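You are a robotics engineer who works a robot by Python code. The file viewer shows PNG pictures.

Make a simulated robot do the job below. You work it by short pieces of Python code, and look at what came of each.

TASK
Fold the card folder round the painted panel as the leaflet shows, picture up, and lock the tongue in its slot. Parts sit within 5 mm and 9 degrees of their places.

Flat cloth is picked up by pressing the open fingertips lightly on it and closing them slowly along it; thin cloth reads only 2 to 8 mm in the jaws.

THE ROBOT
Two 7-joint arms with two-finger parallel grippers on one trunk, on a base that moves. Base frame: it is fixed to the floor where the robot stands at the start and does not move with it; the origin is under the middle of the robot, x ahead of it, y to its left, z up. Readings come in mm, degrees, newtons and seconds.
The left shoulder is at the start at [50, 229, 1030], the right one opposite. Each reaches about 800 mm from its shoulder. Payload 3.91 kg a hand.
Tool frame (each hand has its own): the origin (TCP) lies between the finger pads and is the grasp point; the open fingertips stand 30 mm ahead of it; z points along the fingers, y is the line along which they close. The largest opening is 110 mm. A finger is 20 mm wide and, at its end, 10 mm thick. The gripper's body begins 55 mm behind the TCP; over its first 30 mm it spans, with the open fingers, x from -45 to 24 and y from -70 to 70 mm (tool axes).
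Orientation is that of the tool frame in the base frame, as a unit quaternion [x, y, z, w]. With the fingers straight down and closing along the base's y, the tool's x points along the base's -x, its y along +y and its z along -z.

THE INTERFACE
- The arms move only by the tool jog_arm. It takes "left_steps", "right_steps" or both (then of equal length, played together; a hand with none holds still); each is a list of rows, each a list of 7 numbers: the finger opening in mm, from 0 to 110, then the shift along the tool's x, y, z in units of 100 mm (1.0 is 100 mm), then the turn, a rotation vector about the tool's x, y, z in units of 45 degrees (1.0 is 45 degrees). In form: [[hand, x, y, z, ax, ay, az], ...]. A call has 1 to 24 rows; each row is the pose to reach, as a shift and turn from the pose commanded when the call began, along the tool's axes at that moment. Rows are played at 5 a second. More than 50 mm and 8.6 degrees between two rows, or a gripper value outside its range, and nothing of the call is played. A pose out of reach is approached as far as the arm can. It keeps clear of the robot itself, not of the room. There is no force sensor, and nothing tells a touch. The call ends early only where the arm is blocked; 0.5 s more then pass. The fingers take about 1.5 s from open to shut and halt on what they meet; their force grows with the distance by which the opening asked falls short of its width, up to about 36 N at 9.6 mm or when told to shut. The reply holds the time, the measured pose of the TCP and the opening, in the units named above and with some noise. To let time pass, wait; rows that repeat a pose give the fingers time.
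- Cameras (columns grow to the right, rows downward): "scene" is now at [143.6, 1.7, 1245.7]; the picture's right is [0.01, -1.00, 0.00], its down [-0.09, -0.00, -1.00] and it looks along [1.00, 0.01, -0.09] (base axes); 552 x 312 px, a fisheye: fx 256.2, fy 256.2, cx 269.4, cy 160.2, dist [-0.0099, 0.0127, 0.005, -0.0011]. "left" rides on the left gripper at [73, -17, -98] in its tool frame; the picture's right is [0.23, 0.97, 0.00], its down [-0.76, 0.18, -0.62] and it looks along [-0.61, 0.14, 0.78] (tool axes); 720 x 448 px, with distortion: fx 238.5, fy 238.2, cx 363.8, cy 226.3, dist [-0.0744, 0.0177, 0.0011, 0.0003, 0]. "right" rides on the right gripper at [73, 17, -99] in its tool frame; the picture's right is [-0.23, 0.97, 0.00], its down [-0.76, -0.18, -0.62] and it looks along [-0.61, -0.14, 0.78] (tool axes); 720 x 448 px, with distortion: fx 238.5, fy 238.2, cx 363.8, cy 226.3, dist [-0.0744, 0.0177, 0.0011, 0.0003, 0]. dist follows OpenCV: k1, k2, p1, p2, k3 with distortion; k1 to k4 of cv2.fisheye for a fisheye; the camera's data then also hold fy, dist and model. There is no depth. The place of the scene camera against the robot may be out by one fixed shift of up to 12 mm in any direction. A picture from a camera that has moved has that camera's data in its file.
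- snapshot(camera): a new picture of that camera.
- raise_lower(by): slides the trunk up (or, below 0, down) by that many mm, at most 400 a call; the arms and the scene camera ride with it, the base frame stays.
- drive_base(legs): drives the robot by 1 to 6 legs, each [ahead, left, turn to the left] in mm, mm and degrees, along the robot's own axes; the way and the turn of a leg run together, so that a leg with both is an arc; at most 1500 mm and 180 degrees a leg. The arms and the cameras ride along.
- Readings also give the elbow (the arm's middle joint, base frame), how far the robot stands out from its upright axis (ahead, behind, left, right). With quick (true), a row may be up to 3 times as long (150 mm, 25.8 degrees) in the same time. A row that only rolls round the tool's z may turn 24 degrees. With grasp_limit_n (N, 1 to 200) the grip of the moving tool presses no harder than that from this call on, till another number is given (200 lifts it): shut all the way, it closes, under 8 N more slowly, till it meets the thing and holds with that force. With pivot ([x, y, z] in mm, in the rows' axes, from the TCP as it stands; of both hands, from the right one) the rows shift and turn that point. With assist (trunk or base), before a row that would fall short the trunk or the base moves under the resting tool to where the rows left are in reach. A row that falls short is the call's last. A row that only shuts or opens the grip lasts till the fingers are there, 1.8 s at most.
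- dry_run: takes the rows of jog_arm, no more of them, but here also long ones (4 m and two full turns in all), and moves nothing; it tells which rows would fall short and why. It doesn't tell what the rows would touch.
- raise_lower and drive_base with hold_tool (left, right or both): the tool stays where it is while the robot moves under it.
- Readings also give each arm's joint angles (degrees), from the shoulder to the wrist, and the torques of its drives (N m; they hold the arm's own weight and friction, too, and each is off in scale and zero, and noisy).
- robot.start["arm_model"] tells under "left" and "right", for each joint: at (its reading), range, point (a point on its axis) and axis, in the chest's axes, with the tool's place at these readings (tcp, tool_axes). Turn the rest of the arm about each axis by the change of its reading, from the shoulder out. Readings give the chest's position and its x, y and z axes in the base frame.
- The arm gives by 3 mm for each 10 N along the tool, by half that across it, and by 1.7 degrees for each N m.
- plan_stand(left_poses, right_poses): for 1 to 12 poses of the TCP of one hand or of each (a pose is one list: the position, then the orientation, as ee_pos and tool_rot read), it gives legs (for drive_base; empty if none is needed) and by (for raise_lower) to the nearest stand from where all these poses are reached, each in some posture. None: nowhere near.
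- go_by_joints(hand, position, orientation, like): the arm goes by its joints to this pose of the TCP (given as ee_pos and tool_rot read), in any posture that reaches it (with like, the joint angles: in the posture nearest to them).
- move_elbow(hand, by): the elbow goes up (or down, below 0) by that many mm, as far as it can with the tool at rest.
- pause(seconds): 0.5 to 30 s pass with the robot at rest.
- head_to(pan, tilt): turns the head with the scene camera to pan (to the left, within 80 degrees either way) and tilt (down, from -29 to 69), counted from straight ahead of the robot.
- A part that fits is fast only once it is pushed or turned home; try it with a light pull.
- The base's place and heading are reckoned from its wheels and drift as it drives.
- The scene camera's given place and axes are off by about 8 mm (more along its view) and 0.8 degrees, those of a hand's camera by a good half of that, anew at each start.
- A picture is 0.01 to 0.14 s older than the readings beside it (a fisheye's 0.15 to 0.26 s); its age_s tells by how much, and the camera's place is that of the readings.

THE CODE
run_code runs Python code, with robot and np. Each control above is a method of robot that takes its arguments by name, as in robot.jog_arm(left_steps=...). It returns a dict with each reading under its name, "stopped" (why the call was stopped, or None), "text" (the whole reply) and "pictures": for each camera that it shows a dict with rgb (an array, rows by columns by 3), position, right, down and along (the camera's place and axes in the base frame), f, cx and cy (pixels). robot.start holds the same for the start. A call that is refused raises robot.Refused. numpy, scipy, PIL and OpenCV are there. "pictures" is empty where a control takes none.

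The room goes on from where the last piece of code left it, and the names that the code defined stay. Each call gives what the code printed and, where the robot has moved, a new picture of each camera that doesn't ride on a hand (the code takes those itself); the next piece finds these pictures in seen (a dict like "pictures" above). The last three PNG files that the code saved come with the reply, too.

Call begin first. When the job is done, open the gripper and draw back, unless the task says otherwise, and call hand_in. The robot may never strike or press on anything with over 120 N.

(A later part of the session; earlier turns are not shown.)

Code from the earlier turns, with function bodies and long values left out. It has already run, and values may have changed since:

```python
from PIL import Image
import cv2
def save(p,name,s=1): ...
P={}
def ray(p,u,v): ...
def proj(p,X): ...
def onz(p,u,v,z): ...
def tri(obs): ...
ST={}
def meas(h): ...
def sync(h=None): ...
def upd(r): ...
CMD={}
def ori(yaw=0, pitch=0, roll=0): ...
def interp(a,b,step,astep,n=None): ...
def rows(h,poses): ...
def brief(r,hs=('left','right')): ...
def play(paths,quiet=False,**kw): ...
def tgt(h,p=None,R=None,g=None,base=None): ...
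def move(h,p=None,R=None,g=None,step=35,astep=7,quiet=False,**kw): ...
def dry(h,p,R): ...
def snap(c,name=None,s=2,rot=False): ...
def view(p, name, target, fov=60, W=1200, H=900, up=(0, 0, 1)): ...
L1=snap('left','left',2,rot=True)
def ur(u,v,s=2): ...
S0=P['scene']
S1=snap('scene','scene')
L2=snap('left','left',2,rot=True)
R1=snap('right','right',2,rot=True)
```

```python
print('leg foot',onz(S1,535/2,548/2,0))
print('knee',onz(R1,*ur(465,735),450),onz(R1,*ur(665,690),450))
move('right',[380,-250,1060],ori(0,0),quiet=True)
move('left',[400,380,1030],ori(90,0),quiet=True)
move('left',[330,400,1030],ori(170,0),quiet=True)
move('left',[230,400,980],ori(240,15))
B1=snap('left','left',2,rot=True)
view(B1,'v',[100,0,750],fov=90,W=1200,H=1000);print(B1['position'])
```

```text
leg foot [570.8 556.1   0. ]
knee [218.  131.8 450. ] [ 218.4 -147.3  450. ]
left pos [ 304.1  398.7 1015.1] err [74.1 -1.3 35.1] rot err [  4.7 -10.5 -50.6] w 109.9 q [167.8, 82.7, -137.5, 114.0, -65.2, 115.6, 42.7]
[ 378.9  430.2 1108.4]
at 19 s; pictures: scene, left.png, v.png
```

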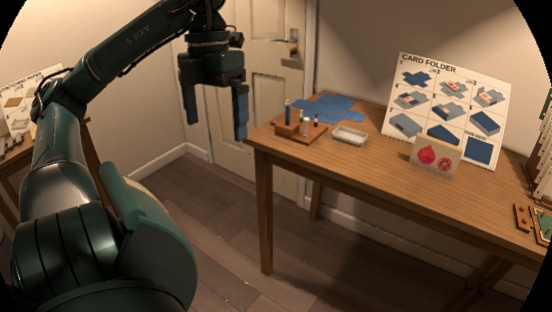

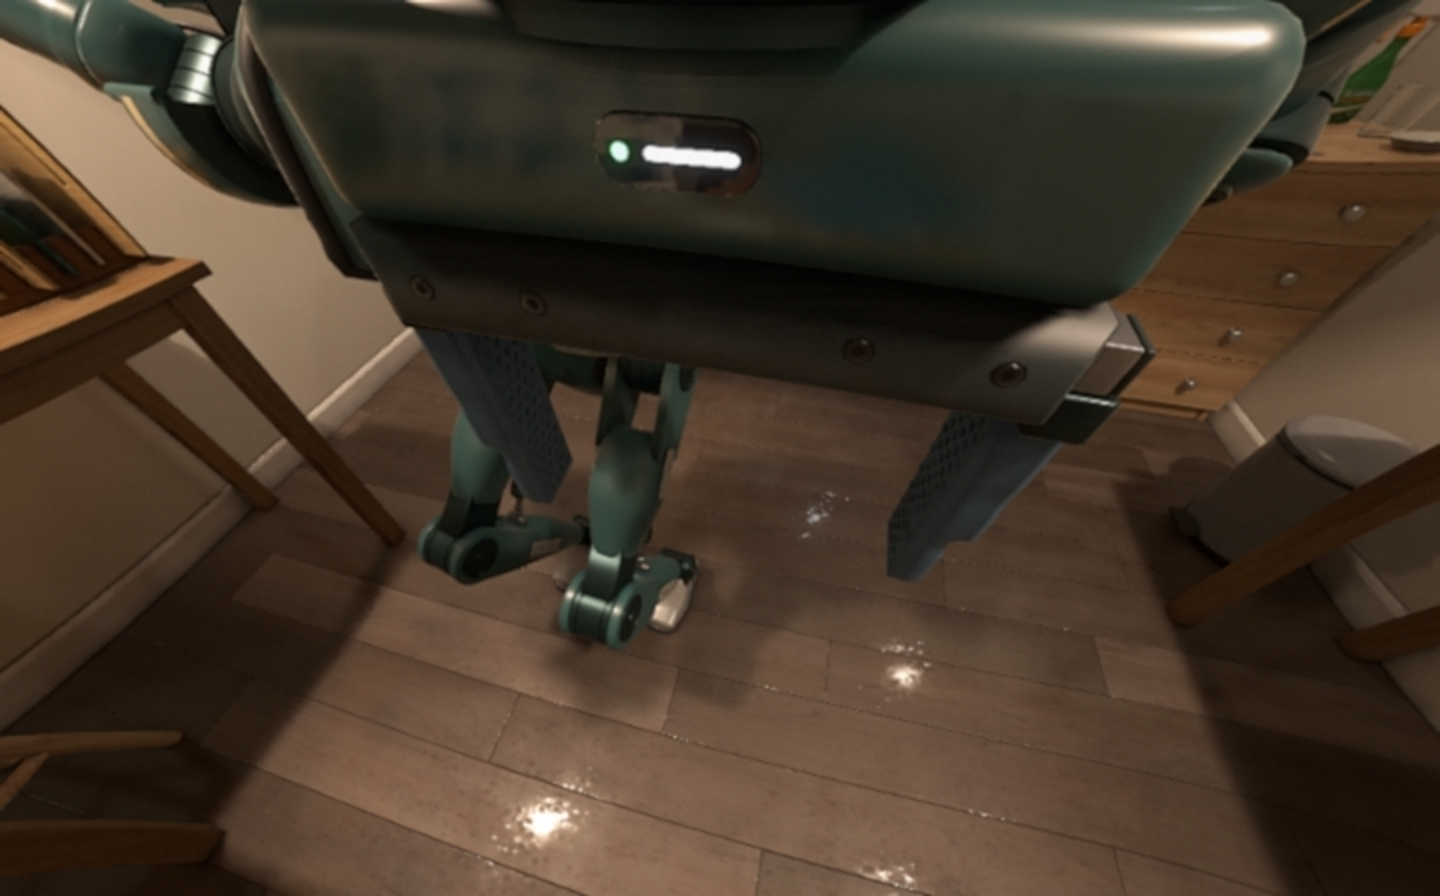

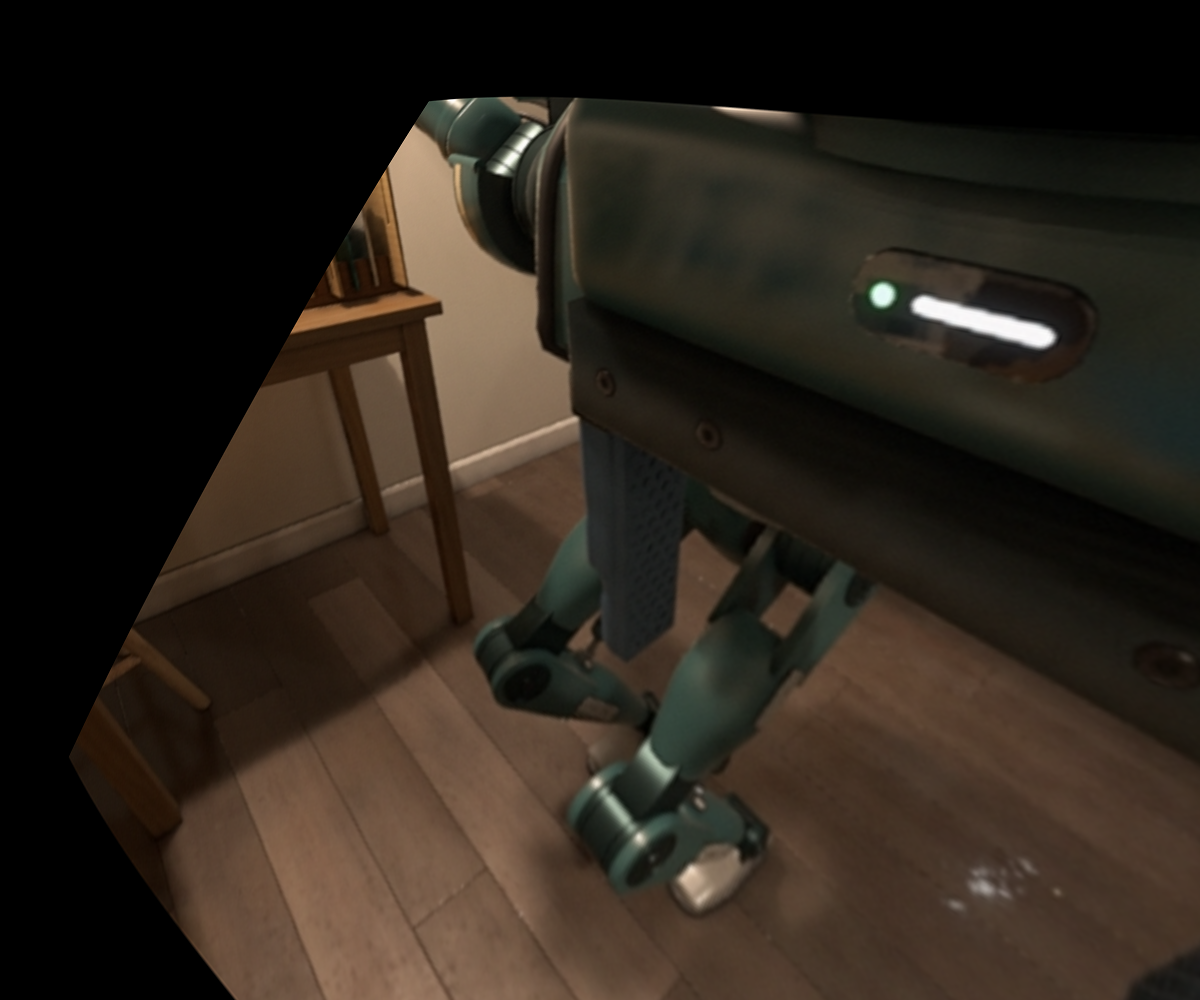

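```python
print(ST['r']['text']); print(ST['r'].keys())
sync()
print('kneeL',tri([(R1,*ur(503,762)),(B1,*ur(628,612))]))
move('left',[420,380,1000],ori(200,25))
B2=snap('left','left',2,rot=True)
print(ST['r']['text'])
```

```text
clock: 19.3
left_ee_pos: [304.1, 398.7, 1015.1]
left_tool_rot: [0.996, 0.078, -0.034, 0.02]
left_gripper_width: 109.9
left_joint angles: [167.8, 82.7, -137.5, 114.0, -65.2, 115.6, 42.7]
left_joint torques: [4.97, -11.29, 5.1, -3.1, 0.24, -0.25, -0.19]
left_elbow: [76.7, 535.9, 1077.6]
left hand out of reach, approached as far as the arm can: row 4 (row 4: joint 1, 6 at its end (1 is at the shoulder); short by 12.0 mm and 6.0 degrees)
right_ee_pos: [379.7, -249.4, 1061.0]
right_tool_rot: [0.002, 1.0, 0.002, -0.001]
right_gripper_width: 110.2
right_joint angles: [142.1, 52.8, -113.2, 106.0, -55.7, 100.8, -129.6]
right_joint torques: [8.08, -4.67, 5.75, -2.47, -0.03, -0.05, -0.06]
right_elbow: [180.5, -462.8, 1182.7]
left joints allow a turn about the tool's z of: [210.0, -130.0]
trunk travel left (down, up): [-250.0, 253.0]
robot x, y, heading: [-0.8, 2.9, -0.1]
stands out: [429.0, 295.0, 598.0, 535.0]
chest position: [0.4, 0.3, 1028.3]
chest axes: [[1.0, 0.0, -0.0002], [0.0, 1.0, 0.0], [0.0002, 0.0, 1.0]]
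head pan, tilt: [45.0, 35.1]
dict_keys(['stopped', 'text', 'clock', 'left_ee_pos', 'left_tool_rot', 'left_gripper_width', 'left_joint angles', 'left_joint torques', 'left_elbow', 'left hand out of reach, approached as far as the arm can', 'right_ee_pos', 'right_tool_rot', 'right_gripper_width', 'right_joint angles', 'right_joint torques', 'right_elbow', "left joints allow a turn about the tool's z of", 'trunk travel left (down, up)', 'robot x, y, heading', 'stands out', 'chest position', 'chest axes', 'head pan, tilt', 'pictures'])
kneeL (array([118.9, 147. , 285.3]), [3.7, 3.7])
left pos [ 421.3  380.5 1000.5] err [1.3 0.5 0.5] rot err [ 0.1  0.1 -0.1] w 109.9 q [133.4, 53.2, -131.3, 77.4, -50.4, 111.7, 38.4]
clock: 20.6
left_ee_pos: [421.3, 380.5, 1000.5]
left_tool_rot: [0.961, 0.169, -0.214, 0.036]
left_gripper_width: 109.9
left_joint angles: [133.4, 53.2, -131.3, 77.4, -50.4, 111.7, 38.4]
left_joint torques: [10.7, -6.47, 5.16, -3.42, 0.4, 0.09, -0.23]
left_elbow: [202.0, 468.4, 1156.4]
right_ee_pos: [379.4, -249.3, 1061.1]
right_tool_rot: [0.002, 1.0, 0.002, 0.0]
right_gripper_width: 110.2
right_joint angles: [141.9, 52.9, -113.3, 106.3, -55.9, 100.5, -129.5]
right_joint torques: [7.8, -4.52, 5.69, -2.74, 0.04, -0.04, -0.08]
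right_elbow: [183.1, -462.7, 1184.5]
left joints allow a turn about the tool's z of: [210.0, -140.0]
trunk travel left (down, up): [-250.0, 253.0]
robot x, y, heading: [-0.8, 2.9, -0.1]
stands out: [549.0, 295.0, 538.0, 535.0]
chest position: [0.4, 0.5, 1030.5]
chest axes: [[1.0, 0.0, 0.0003], [0.0, 1.0, -0.0001], [-0.0003, 0.0001, 1.0]]
head pan, tilt: [45.0, 35.1]
at 21 s; pictures: scene, left.png
```

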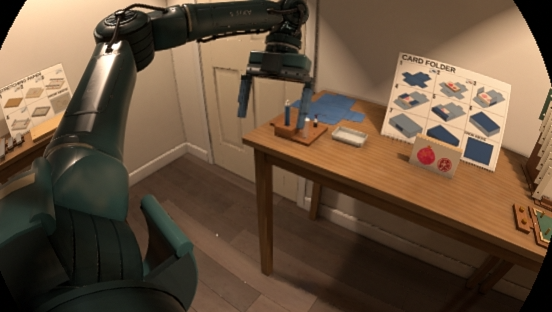

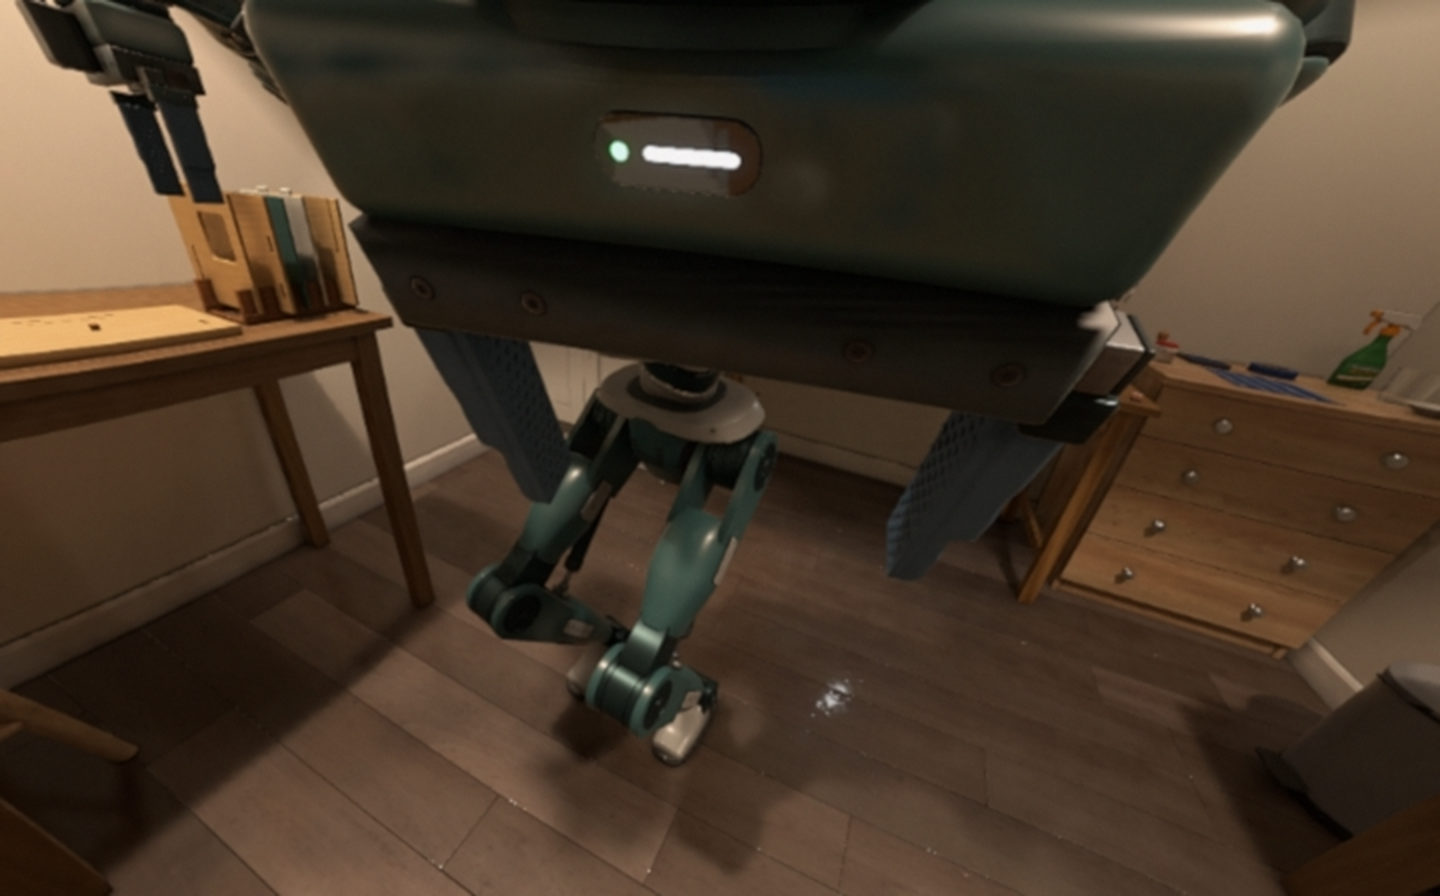

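```python
def play(paths,quiet=False,**kw):
    n=len(next(iter(paths.values())))
    for i in range(0,n,24):
        args={h+'_steps':rows(h,ps[i:i+24]) for h,ps in paths.items()}
        r=upd(robot.jog_arm(**args,**kw))
        for h,ps in paths.items(): CMD[h]=list(ps[i:i+24][-1])
        short=[k for k in r if 'out of reach' in k or 'short' in k or 'blocked' in k]
        if r['stopped'] or short:
            print(r['text']); brief(r,paths.keys())
            for h in paths: sync(h)
            raise RuntimeError('stopped/short: '+str(r['stopped'])+str(short))
    if not quiet: brief(r,paths.keys())
    return r
move('left',[430,330,1040],ori(110,0),quiet=True)
move('left',[450,280,1060],ori(10,10))
r=upd(robot.head_to(pan=0,tilt=35))
r=upd(robot.raise_lower(by=80)); sync()
r=upd(robot.drive_base(legs=[[0,380,0],[300,20,8.7]])); sync(); print(r['text'])
S2=snap('scene','scene')
```

```text
left pos [ 450.1  280.2 1061.6] err [0.1 0.2 1.6] rot err [ 0.2  0.1 -0.2] w 109.9 q [130.4, 53.3, -103.0, 98.0, -71.9, 100.5, -126.4]
clock: 36.0
left_ee_pos: [692.4, 763.7, 1141.3]
left_tool_rot: [-0.162, 0.983, 0.016, 0.086]
left_gripper_width: 109.9
left_joint angles: [131.3, 53.2, -104.3, 98.1, -71.4, 99.9, -126.4]
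left_joint torques: [10.43, -4.65, 4.97, -3.6, -0.02, -0.37, -0.15]
left_elbow: [419.3, 910.9, 1242.6]
right_ee_pos: [703.7, 229.5, 1141.1]
right_tool_rot: [-0.074, 0.997, 0.002, -0.001]
right_gripper_width: 110.2
right_joint angles: [142.0, 52.9, -113.3, 106.3, -55.8, 100.6, -129.5]
right_joint torques: [8.43, -4.27, 5.83, -2.74, -0.01, -0.02, -0.05]
right_elbow: [537.2, -15.9, 1267.1]
trunk travel left (down, up): [-330.0, 173.0]
robot x, y, heading: [286.8, 419.4, 8.6]
stands out: [487.0, 295.0, 534.0, 535.0]
chest position: [289.5, 418.9, 1109.7]
chest axes: [[0.9883, 0.1524, -0.0001], [-0.1524, 0.9883, -0.0002], [0.0001, 0.0002, 1.0]]
head pan, tilt: [-0.1, 35.1]
at 36 s; pictures: scene, scene.png
```

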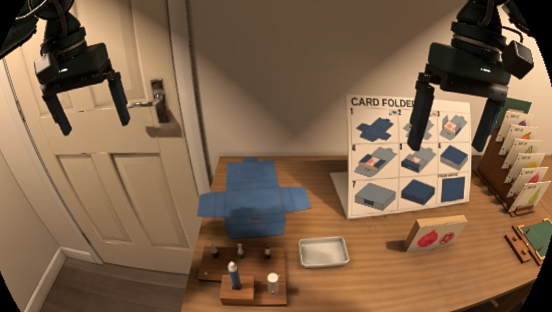

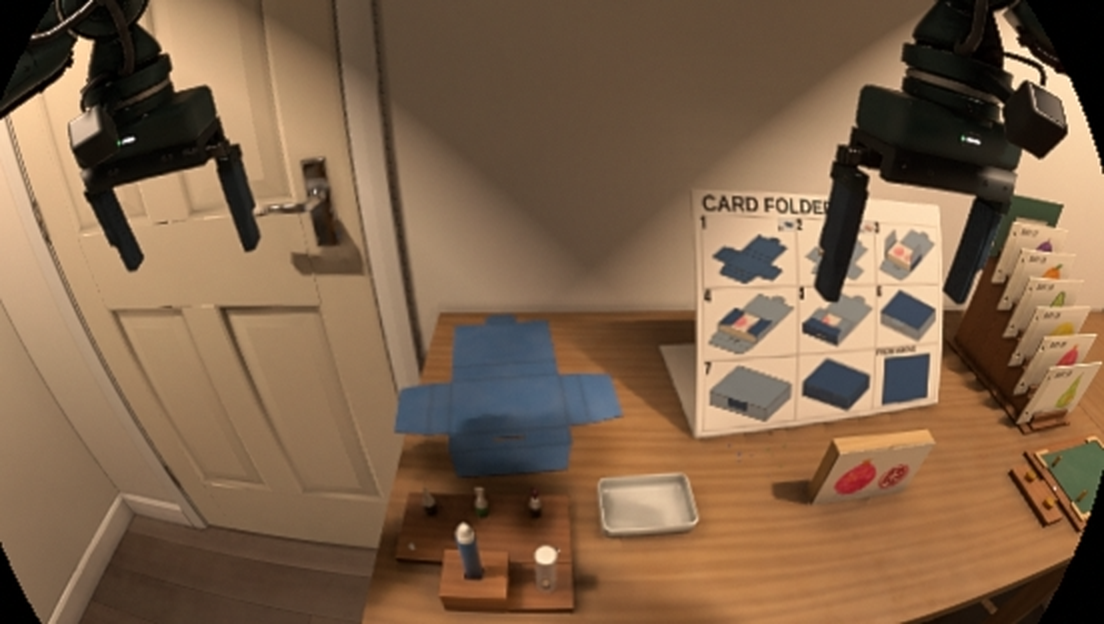

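```python
def top(p,name,c,size=420,z=790,s=3,yaw=8.7,grid=True):
    # orthographic top view; up = heading
    a=np.radians(yaw); fw=np.array([np.cos(a),np.sin(a),0]); rt=np.array([np.sin(a),-np.cos(a),0])
    N=int(size*s); u,v=np.meshgrid((np.arange(N)-N/2)/s,(np.arange(N)-N/2)/s)
    X=np.array([c[0],c[1],z])+u.reshape(-1,1)*rt-v.reshape(-1,1)*fw
    m=proj(p,X).astype(np.float32).reshape(N,N,2)
    im=cv2.remap(p['rgb'],m[...,0],m[...,1],cv2.INTER_CUBIC)
    if name: Image.fromarray(im).save(name+'.png')
    return im
move('left',[850,570,1000],ori(9,15))
F1=snap('left','left1',2,rot=True)
move('left',[850,480,980],ori(30,15))
F2=snap('left','left2',2,rot=True)
top(F1,'top',[920,560]);
```

```text
left pos [849.1 570.3 999.1] err [-0.9  0.3 -0.9] rot err [0.2 0.2 0.2] w 109.9 q [108.6, 16.2, -105.7, 74.3, -82.6, 77.2, -122.9]
left pos [849.5 480.6 979.3] err [-0.5  0.6 -0.7] rot err [ 0.2 -0.1  0.5] w 109.9 q [107.0, -1.2, -108.1, 62.3, -81.4, 80.3, -96.9]
at 39 s; pictures: scene, left1.png, left2.png, top.png
```

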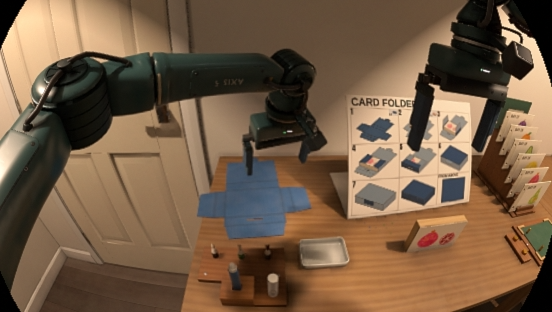

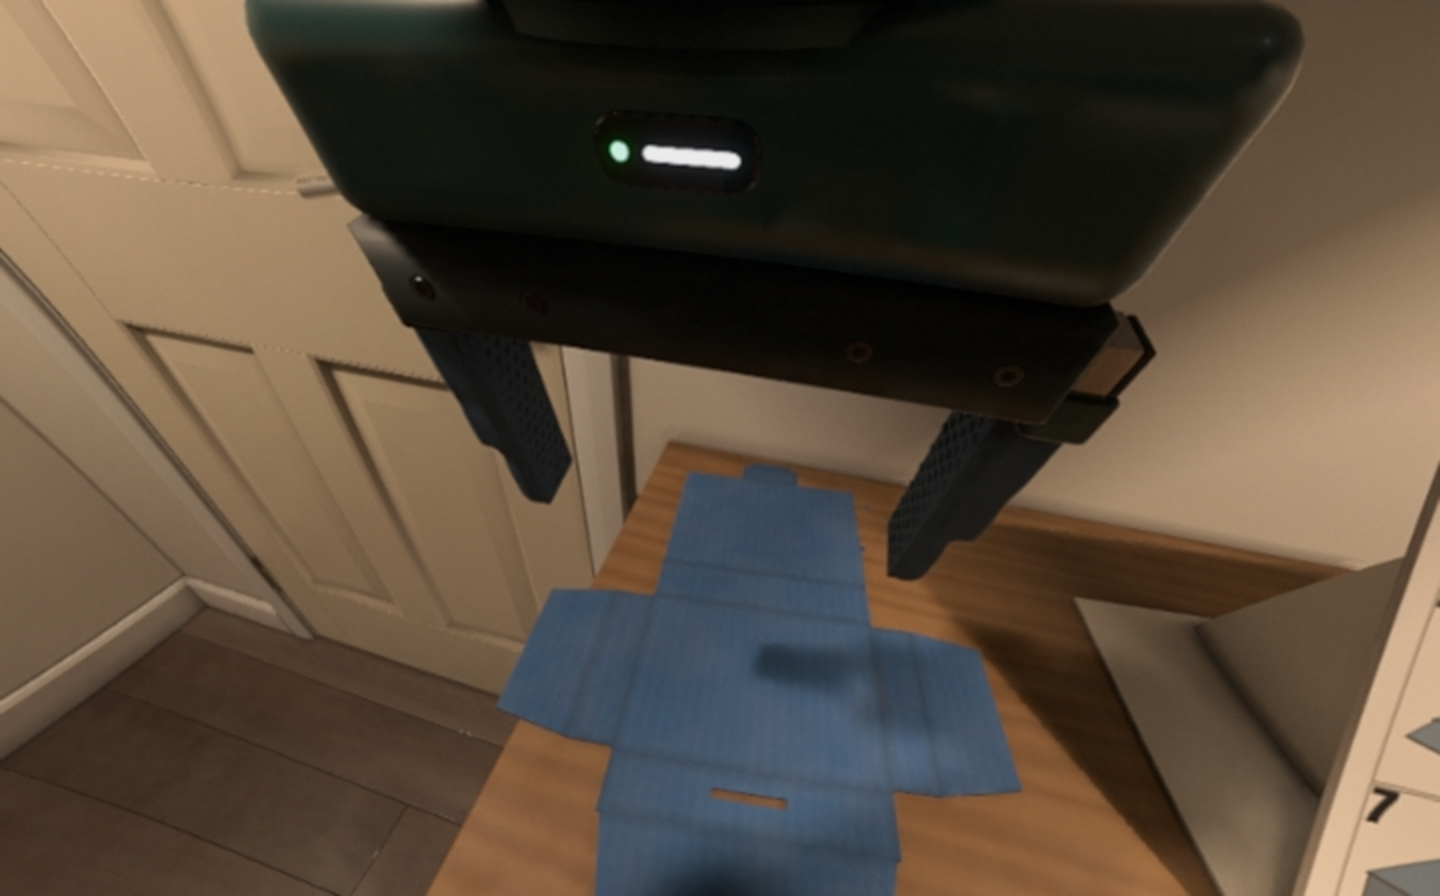

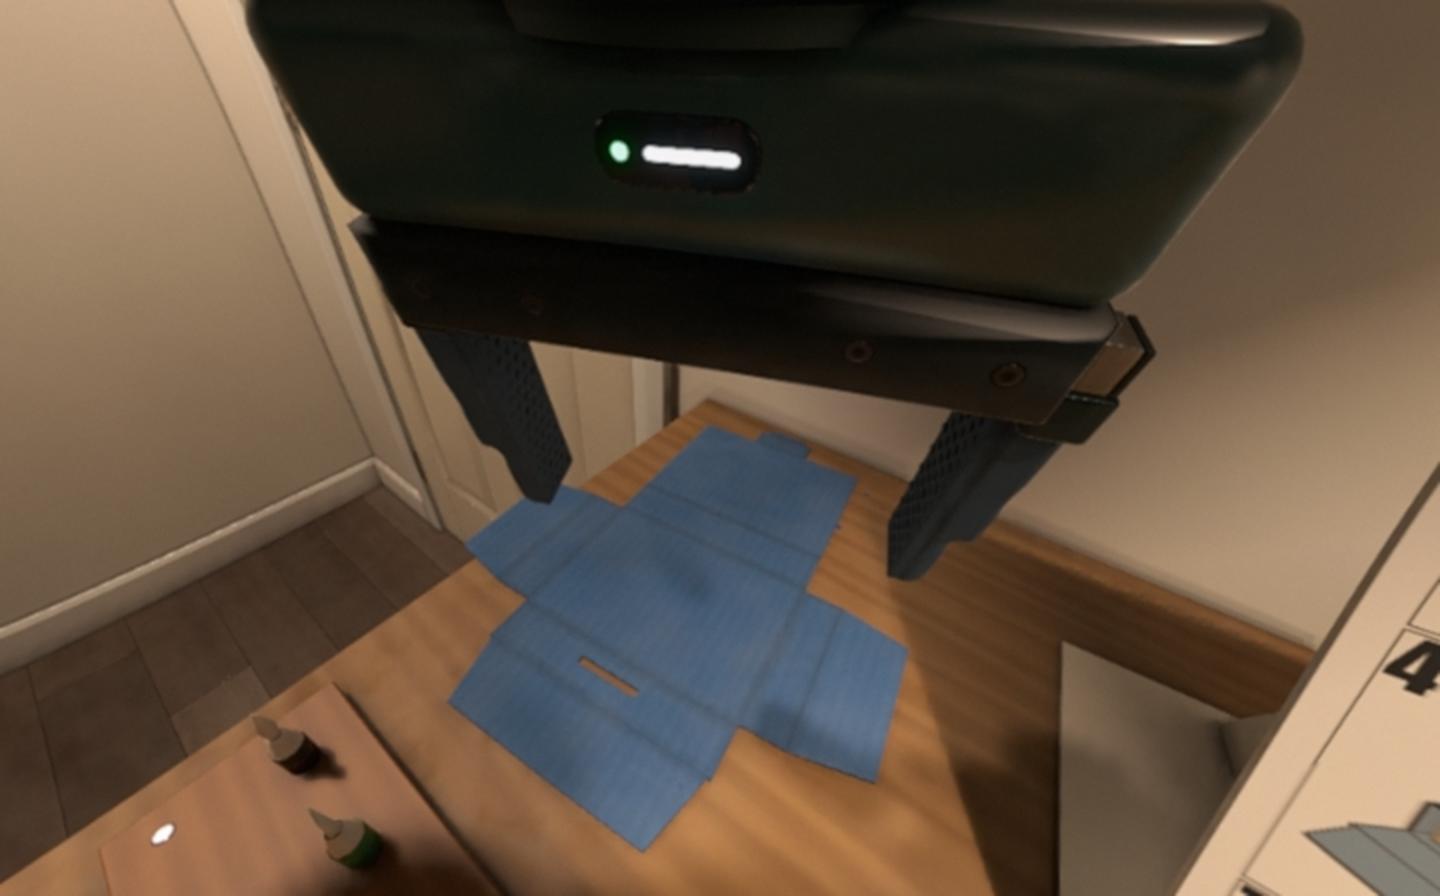

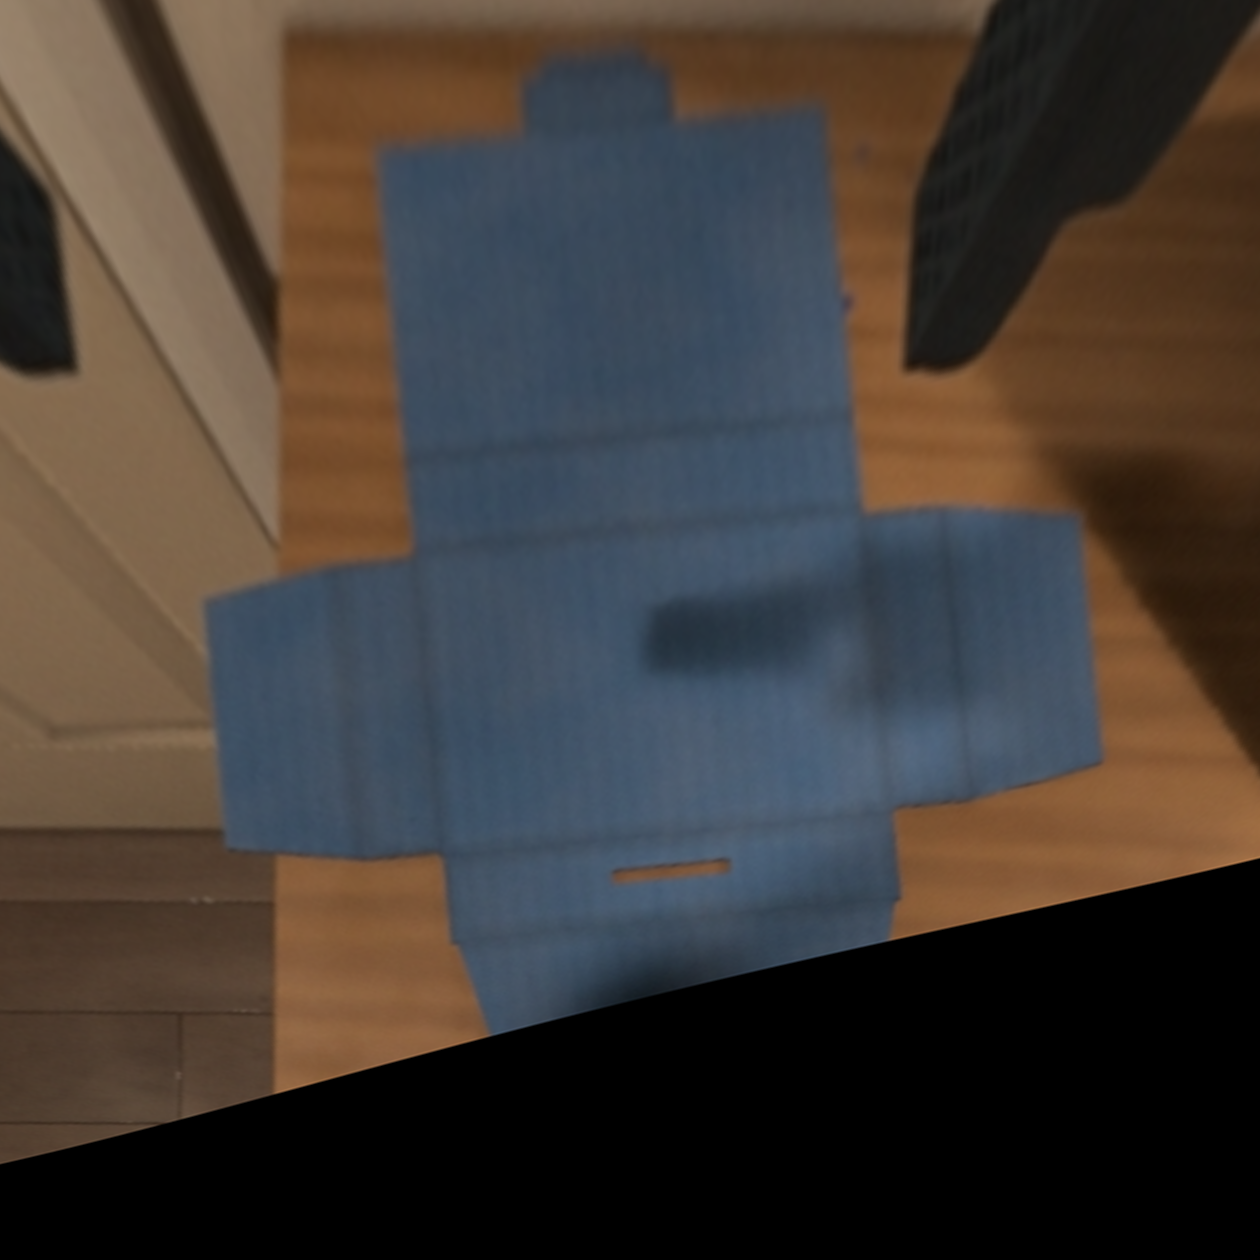

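```python
for n,a,b in [('slotL',(711,790),(583,657)),('rflapN',(1020,791),(875,782)),('rflapF',(979,650),(908,650)),('lflapN',(499,706),(467,546)),('lidL',(688,473),(705,427)),('lidR',(852,493),(858,479)),('baseNR',(894,793),(738,728)),('baseNL',(611,746),(526,597)),('tablecorner',(672,442),(707,399))]:
    print(n,tri([(F1,*ur(*a)),(F2,*ur(*b))]))
dry('left',[1000,590,880],ori(12,20))
```

```text
slotL (array([837.1, 553.3, 797.5]), [0.3, 0.3])
rflapN (array([897.6, 401.1, 795. ]), [0.3, 0.3])
rflapF (array([975. , 420.8, 797.2]), [0.4, 0.4])
lflapN (array([828., 679., 794.]), [0.0, 0.0])
lidL (array([1052.9,  663.3,  799. ]), [1.0, 1.0])
lidR (array([1096.3,  523.3,  795.3]), [0.2, 0.2])
baseNR (array([870.3, 465.9, 798. ]), [0.3, 0.3])
baseNL (array([834.6, 609.3, 799.6]), [0.2, 0.2])
tablecorner (array([1089.9,  696.5,  798.7]), [0.1, 0.1])
left hand would fall short: row 3 (row 3: joint 4 at its end (1 is at the shoulder); short by 48.0 mm and 4.0 degrees; no clear posture reaches the last pose from here; it does with the base 100.0 mm ahead and 0.0 to the left; with assist the robot looks for a place from which the rows are in reach)
at 39 s; pictures: scene
```

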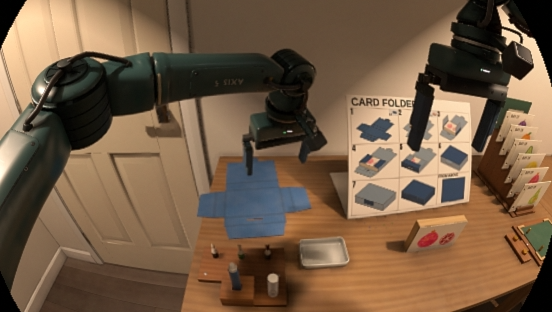

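```python
TF={'o':np.array([535.,620.]),'yaw':8.7}
def T(u,v,z=0):
    a=np.radians(TF['yaw']); return np.array([TF['o'][0]+u*np.cos(a)-v*np.sin(a),TF['o'][1]+u*np.sin(a)+v*np.cos(a),z])
def UV(X):
    a=np.radians(TF['yaw']); d=np.array(X[:2])-TF['o']; return np.array([d[0]*np.cos(a)+d[1]*np.sin(a),-d[0]*np.sin(a)+d[1]*np.cos(a),X[2] if len(X)>2 else 0])
def tmap(p,name,u0,u1,v0,v1,z=797,s=1.2,g=50):
    W=int((v1-v0)*s);H=int((u1-u0)*s)
    vv,uu=np.meshgrid(v1-np.arange(W)/s,u1-np.arange(H)/s)
    a=np.radians(TF['yaw'])
    X=np.stack([TF['o'][0]+uu*np.cos(a)-vv*np.sin(a),TF['o'][1]+uu*np.sin(a)+vv*np.cos(a),uu*0+z],-1).reshape(-1,3)
    m=proj(p,X).astype(np.float32).reshape(H,W,2)
    im=cv2.remap(p['rgb'],m[...,0],m[...,1],cv2.INTER_CUBIC)
    if g:
        ov=im.copy()
        for u in np.arange(np.ceil(u0/g)*g,u1,g):
            y=int(round((u1-u)*s)); cv2.line(ov,(0,y),(W,y),(255,255,255),1)
        for v in np.arange(np.ceil(v0/g)*g,v1,g):
            x=int(round((v1-v)*s)); cv2.line(ov,(x,0),(x,H),(255,255,255),1)
        im=cv2.addWeighted(im,.75,ov,.25,0)
        for u in np.arange(np.ceil(u0/g)*g,u1,g): cv2.putText(im,'%d'%u,(2,int((u1-u)*s)-2),0,.4,(255,255,0),1)
        for v in np.arange(np.ceil(v0/g)*g,v1,g): cv2.putText(im,'%d'%v,(int((v1-v)*s)+2,12),0,.4,(255,255,0),1)
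    if name: Image.fromarray(im).save(name+'.png')
    return im
move('left',[700,720,1100],ori(15,10))
r=upd(robot.head_to(pan=-25,tilt=45)); S3=snap('scene')
tmap(S3,'map',-60,600,-1100,60);
```

```text
left pos [ 699.7  721.8 1099.6] err [-0.3  1.8 -0.4] rot err [-0.1 -0.1 -0. ] w 109.9 q [125.8, 50.6, -103.2, 103.7, -73.2, 93.8, -122.2]
at 43 s; pictures: scene, map.png
```

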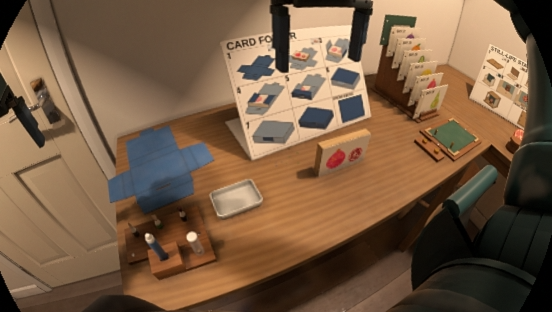

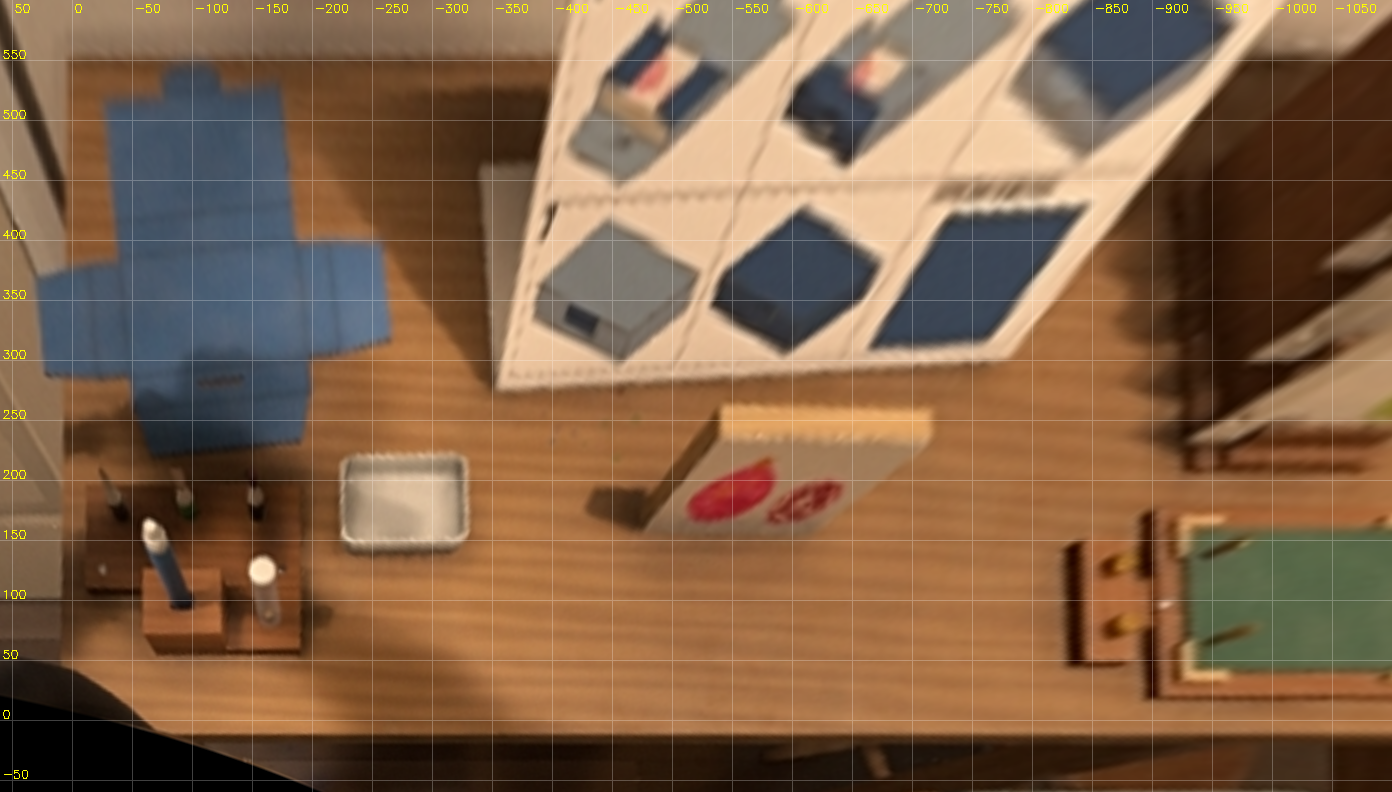

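```python
r=upd(robot.drive_base(legs=[[0,-340,0]])); sync(); print(UV(r['robot x, y, heading']),r['robot x, y, heading'])
r=upd(robot.head_to(pan=0,tilt=45))
def O(yaw=0,pitch=0,roll=0): return ori(yaw+TF['yaw'],pitch,roll)
CAL={'left':[],'right':[]}
def calsnap(h,name=None):
    robot.pause(seconds=0.5)
    r=upd(robot.pause(seconds=0.5))
    p=snap(h,name,2,rot=True); p['tcp']=meas(h); CAL[h].append(p); return p
move('right',T(150,-650,1080),O(0,30),quiet=True); calsnap('right')
move('right',T(270,-560,1000),O(0,40)); p=calsnap('right','right')
for n,(u,v) in dict(BL=(0,0)).items(): pass
print(UV(p['position']))
view(p,'v',T(330,-560,880),fov=95,W=1400,H=1000);
```

```text
[-268.5 -497.     8.4] [344.8, 88.1, 8.4]
right pos [ 886.5  108.7 1001.7] err [-0.1  1.4  1.7] rot err [-0.1  0.1 -0.1] w 110.2 q [120.9, 20.1, -119.8, 103.6, -107.9, 60.8, -89.5]
[ 152.6 -541.5 1030.7]
at 53 s; pictures: scene, right.png, v.png
```

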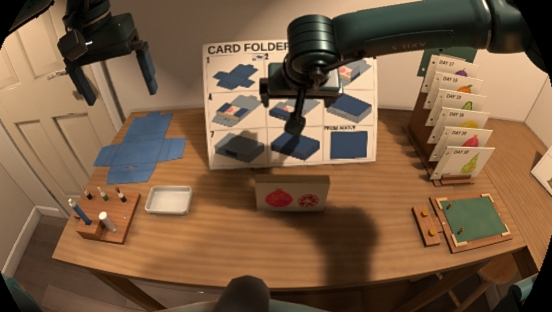

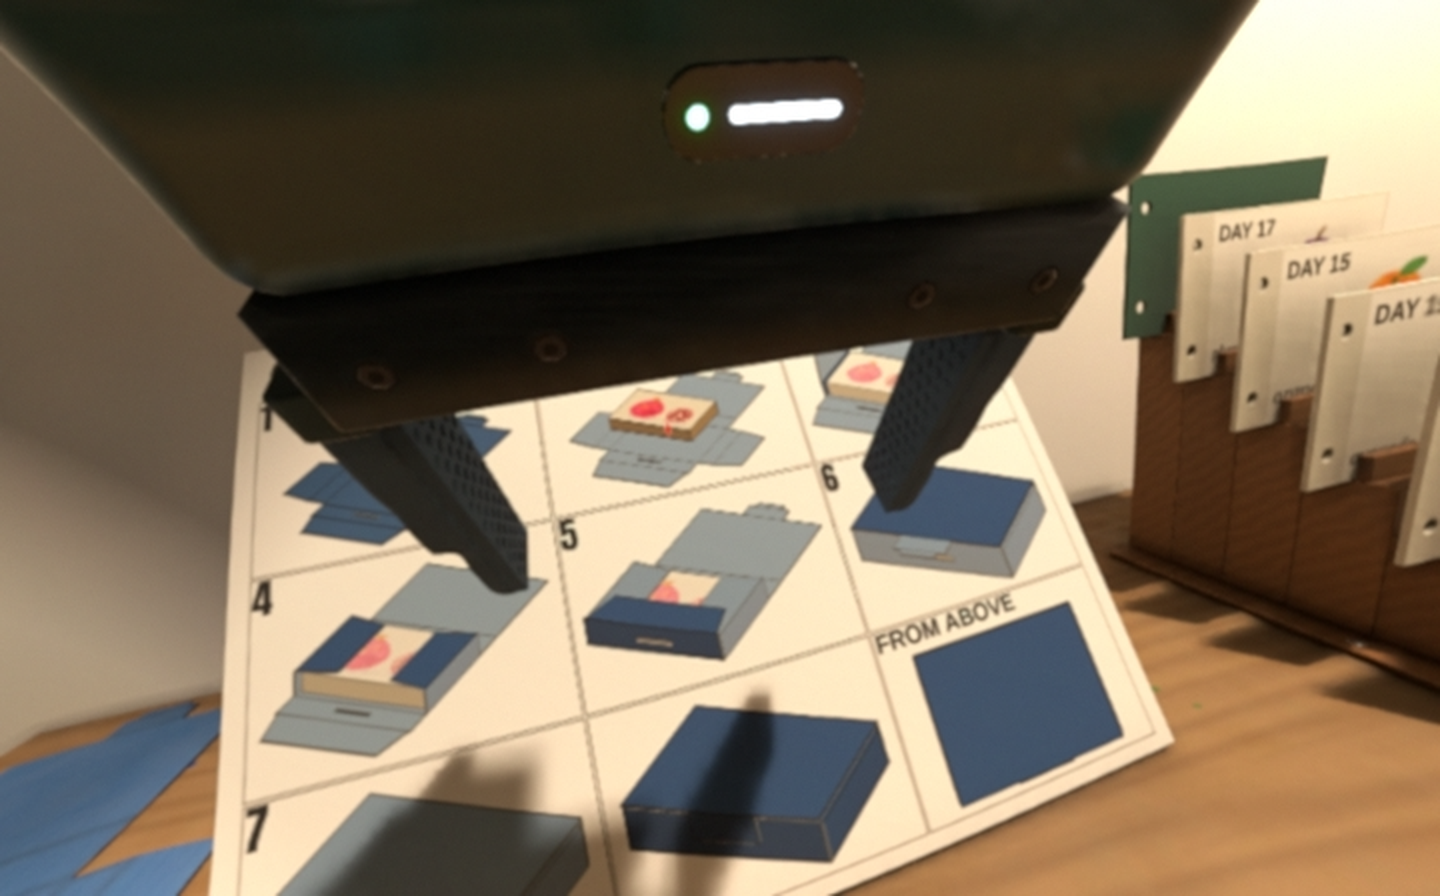

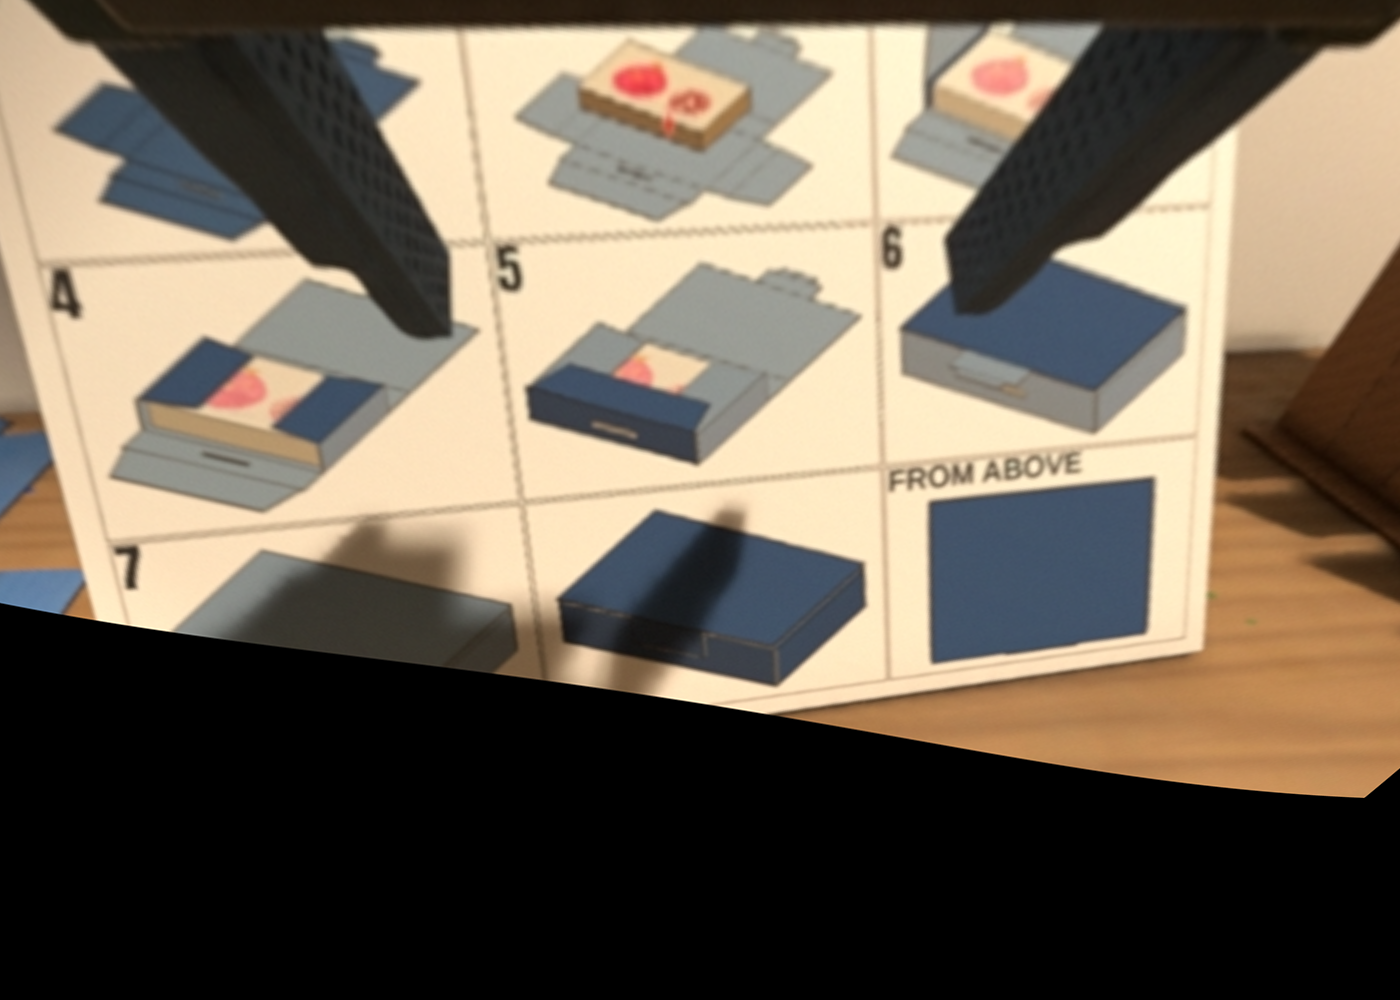

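```python
move('right',T(285,-680,970),O(0,35),quiet=True); p6=calsnap('right')
view(p6,'v6',T(345,-690,915),fov=50,W=1200,H=900);
move('right',T(250,-700,1000),O(35,35),quiet=True); calsnap('right')
move('right',T(200,-640,1030),O(20,35,-50),quiet=True); calsnap('right')
move('right',T(200,-560,1030),O(-10,45,-90),quiet=True); calsnap('right')
move('right',T(200,-470,1030),O(-25,30,0),quiet=True); calsnap('right')
move('right',T(260,-430,930),O(-5,35,0),quiet=True); p7=calsnap('right')
view(p7,'v7',T(310,-440,840),fov=50,W=1200,H=900);
move('right',T(200,-520,1020),O(0,35,35),quiet=True); calsnap('right')
move('right',T(100,-600,980),O(10,45,0),quiet=True); calsnap('right','right')
```

```text
clock: 73.5
left_ee_pos: [753.4, 386.7, 1099.1]
left_tool_rot: [-0.129, 0.988, 0.011, 0.086]
left_gripper_width: 109.9
left_joint angles: [125.8, 50.4, -103.3, 103.7, -73.3, 93.9, -122.0]
left_joint torques: [10.7, -3.77, 4.69, -3.79, 0.02, -0.26, -0.18]
left_elbow: [494.8, 572.1, 1231.0]
right_ee_pos: [730.2, 51.6, 983.5]
right_tool_rot: [-0.126, 0.917, 0.066, 0.372]
right_gripper_width: 110.2
right_joint angles: [130.9, 29.3, -124.7, 143.8, -125.7, 66.4, -62.5]
right_joint torques: [8.79, -0.52, 5.06, -1.86, -0.46, 0.32, -0.1]
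right_elbow: [662.2, -233.9, 1286.6]
right hand out of reach, approached as far as the arm can: row 7 (row 7: joint 4 at its end (1 is at the shoulder); short by 10.0 mm and 3.0 degrees)
right joints allow a turn about the tool's z of: [280.0, -140.0]
trunk travel left (down, up): [-330.0, 173.0]
robot x, y, heading: [344.8, 87.8, 8.4]
stands out: [487.0, 295.0, 523.0, 436.0]
chest position: [341.6, 85.6, 1110.3]
chest axes: [[0.9888, 0.1493, -0.0001], [-0.1493, 0.9888, -0.0001], [0.0001, 0.0002, 1.0]]
head pan, tilt: [0.1, 45.0]
right pos [730.2  51.6 983.5] err [5.6 9.6 3.5] rot err [ 1.3  1.1 -2.4] w 110.2 q [130.9, 29.3, -124.7, 143.8, -125.7, 66.4, -62.5]
Traceback (most recent call last):
  File "code16", line 11, in <module>
    move('right',T(100,-600,980),O(10,45,0),quiet=True); calsnap('right','right')
    ~~~~^^^^^^^^^^^^^^^^^^^^^^^^^^^^^^^^^^^^^^^^^^^^^^^
  File "code4", line 42, in move
    return play({h:interp(CMD[h],tgt(h,p,R,g),step,astep)},quiet=quiet,**kw)
  File "code11", line 12, in play
    raise RuntimeError('stopped/short: '+str(r['stopped'])+str(short))
RuntimeError: stopped/short: None['right hand out of reach, approached as far as the arm can']
at 73 s; pictures: scene, v6.png, v7.png
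```

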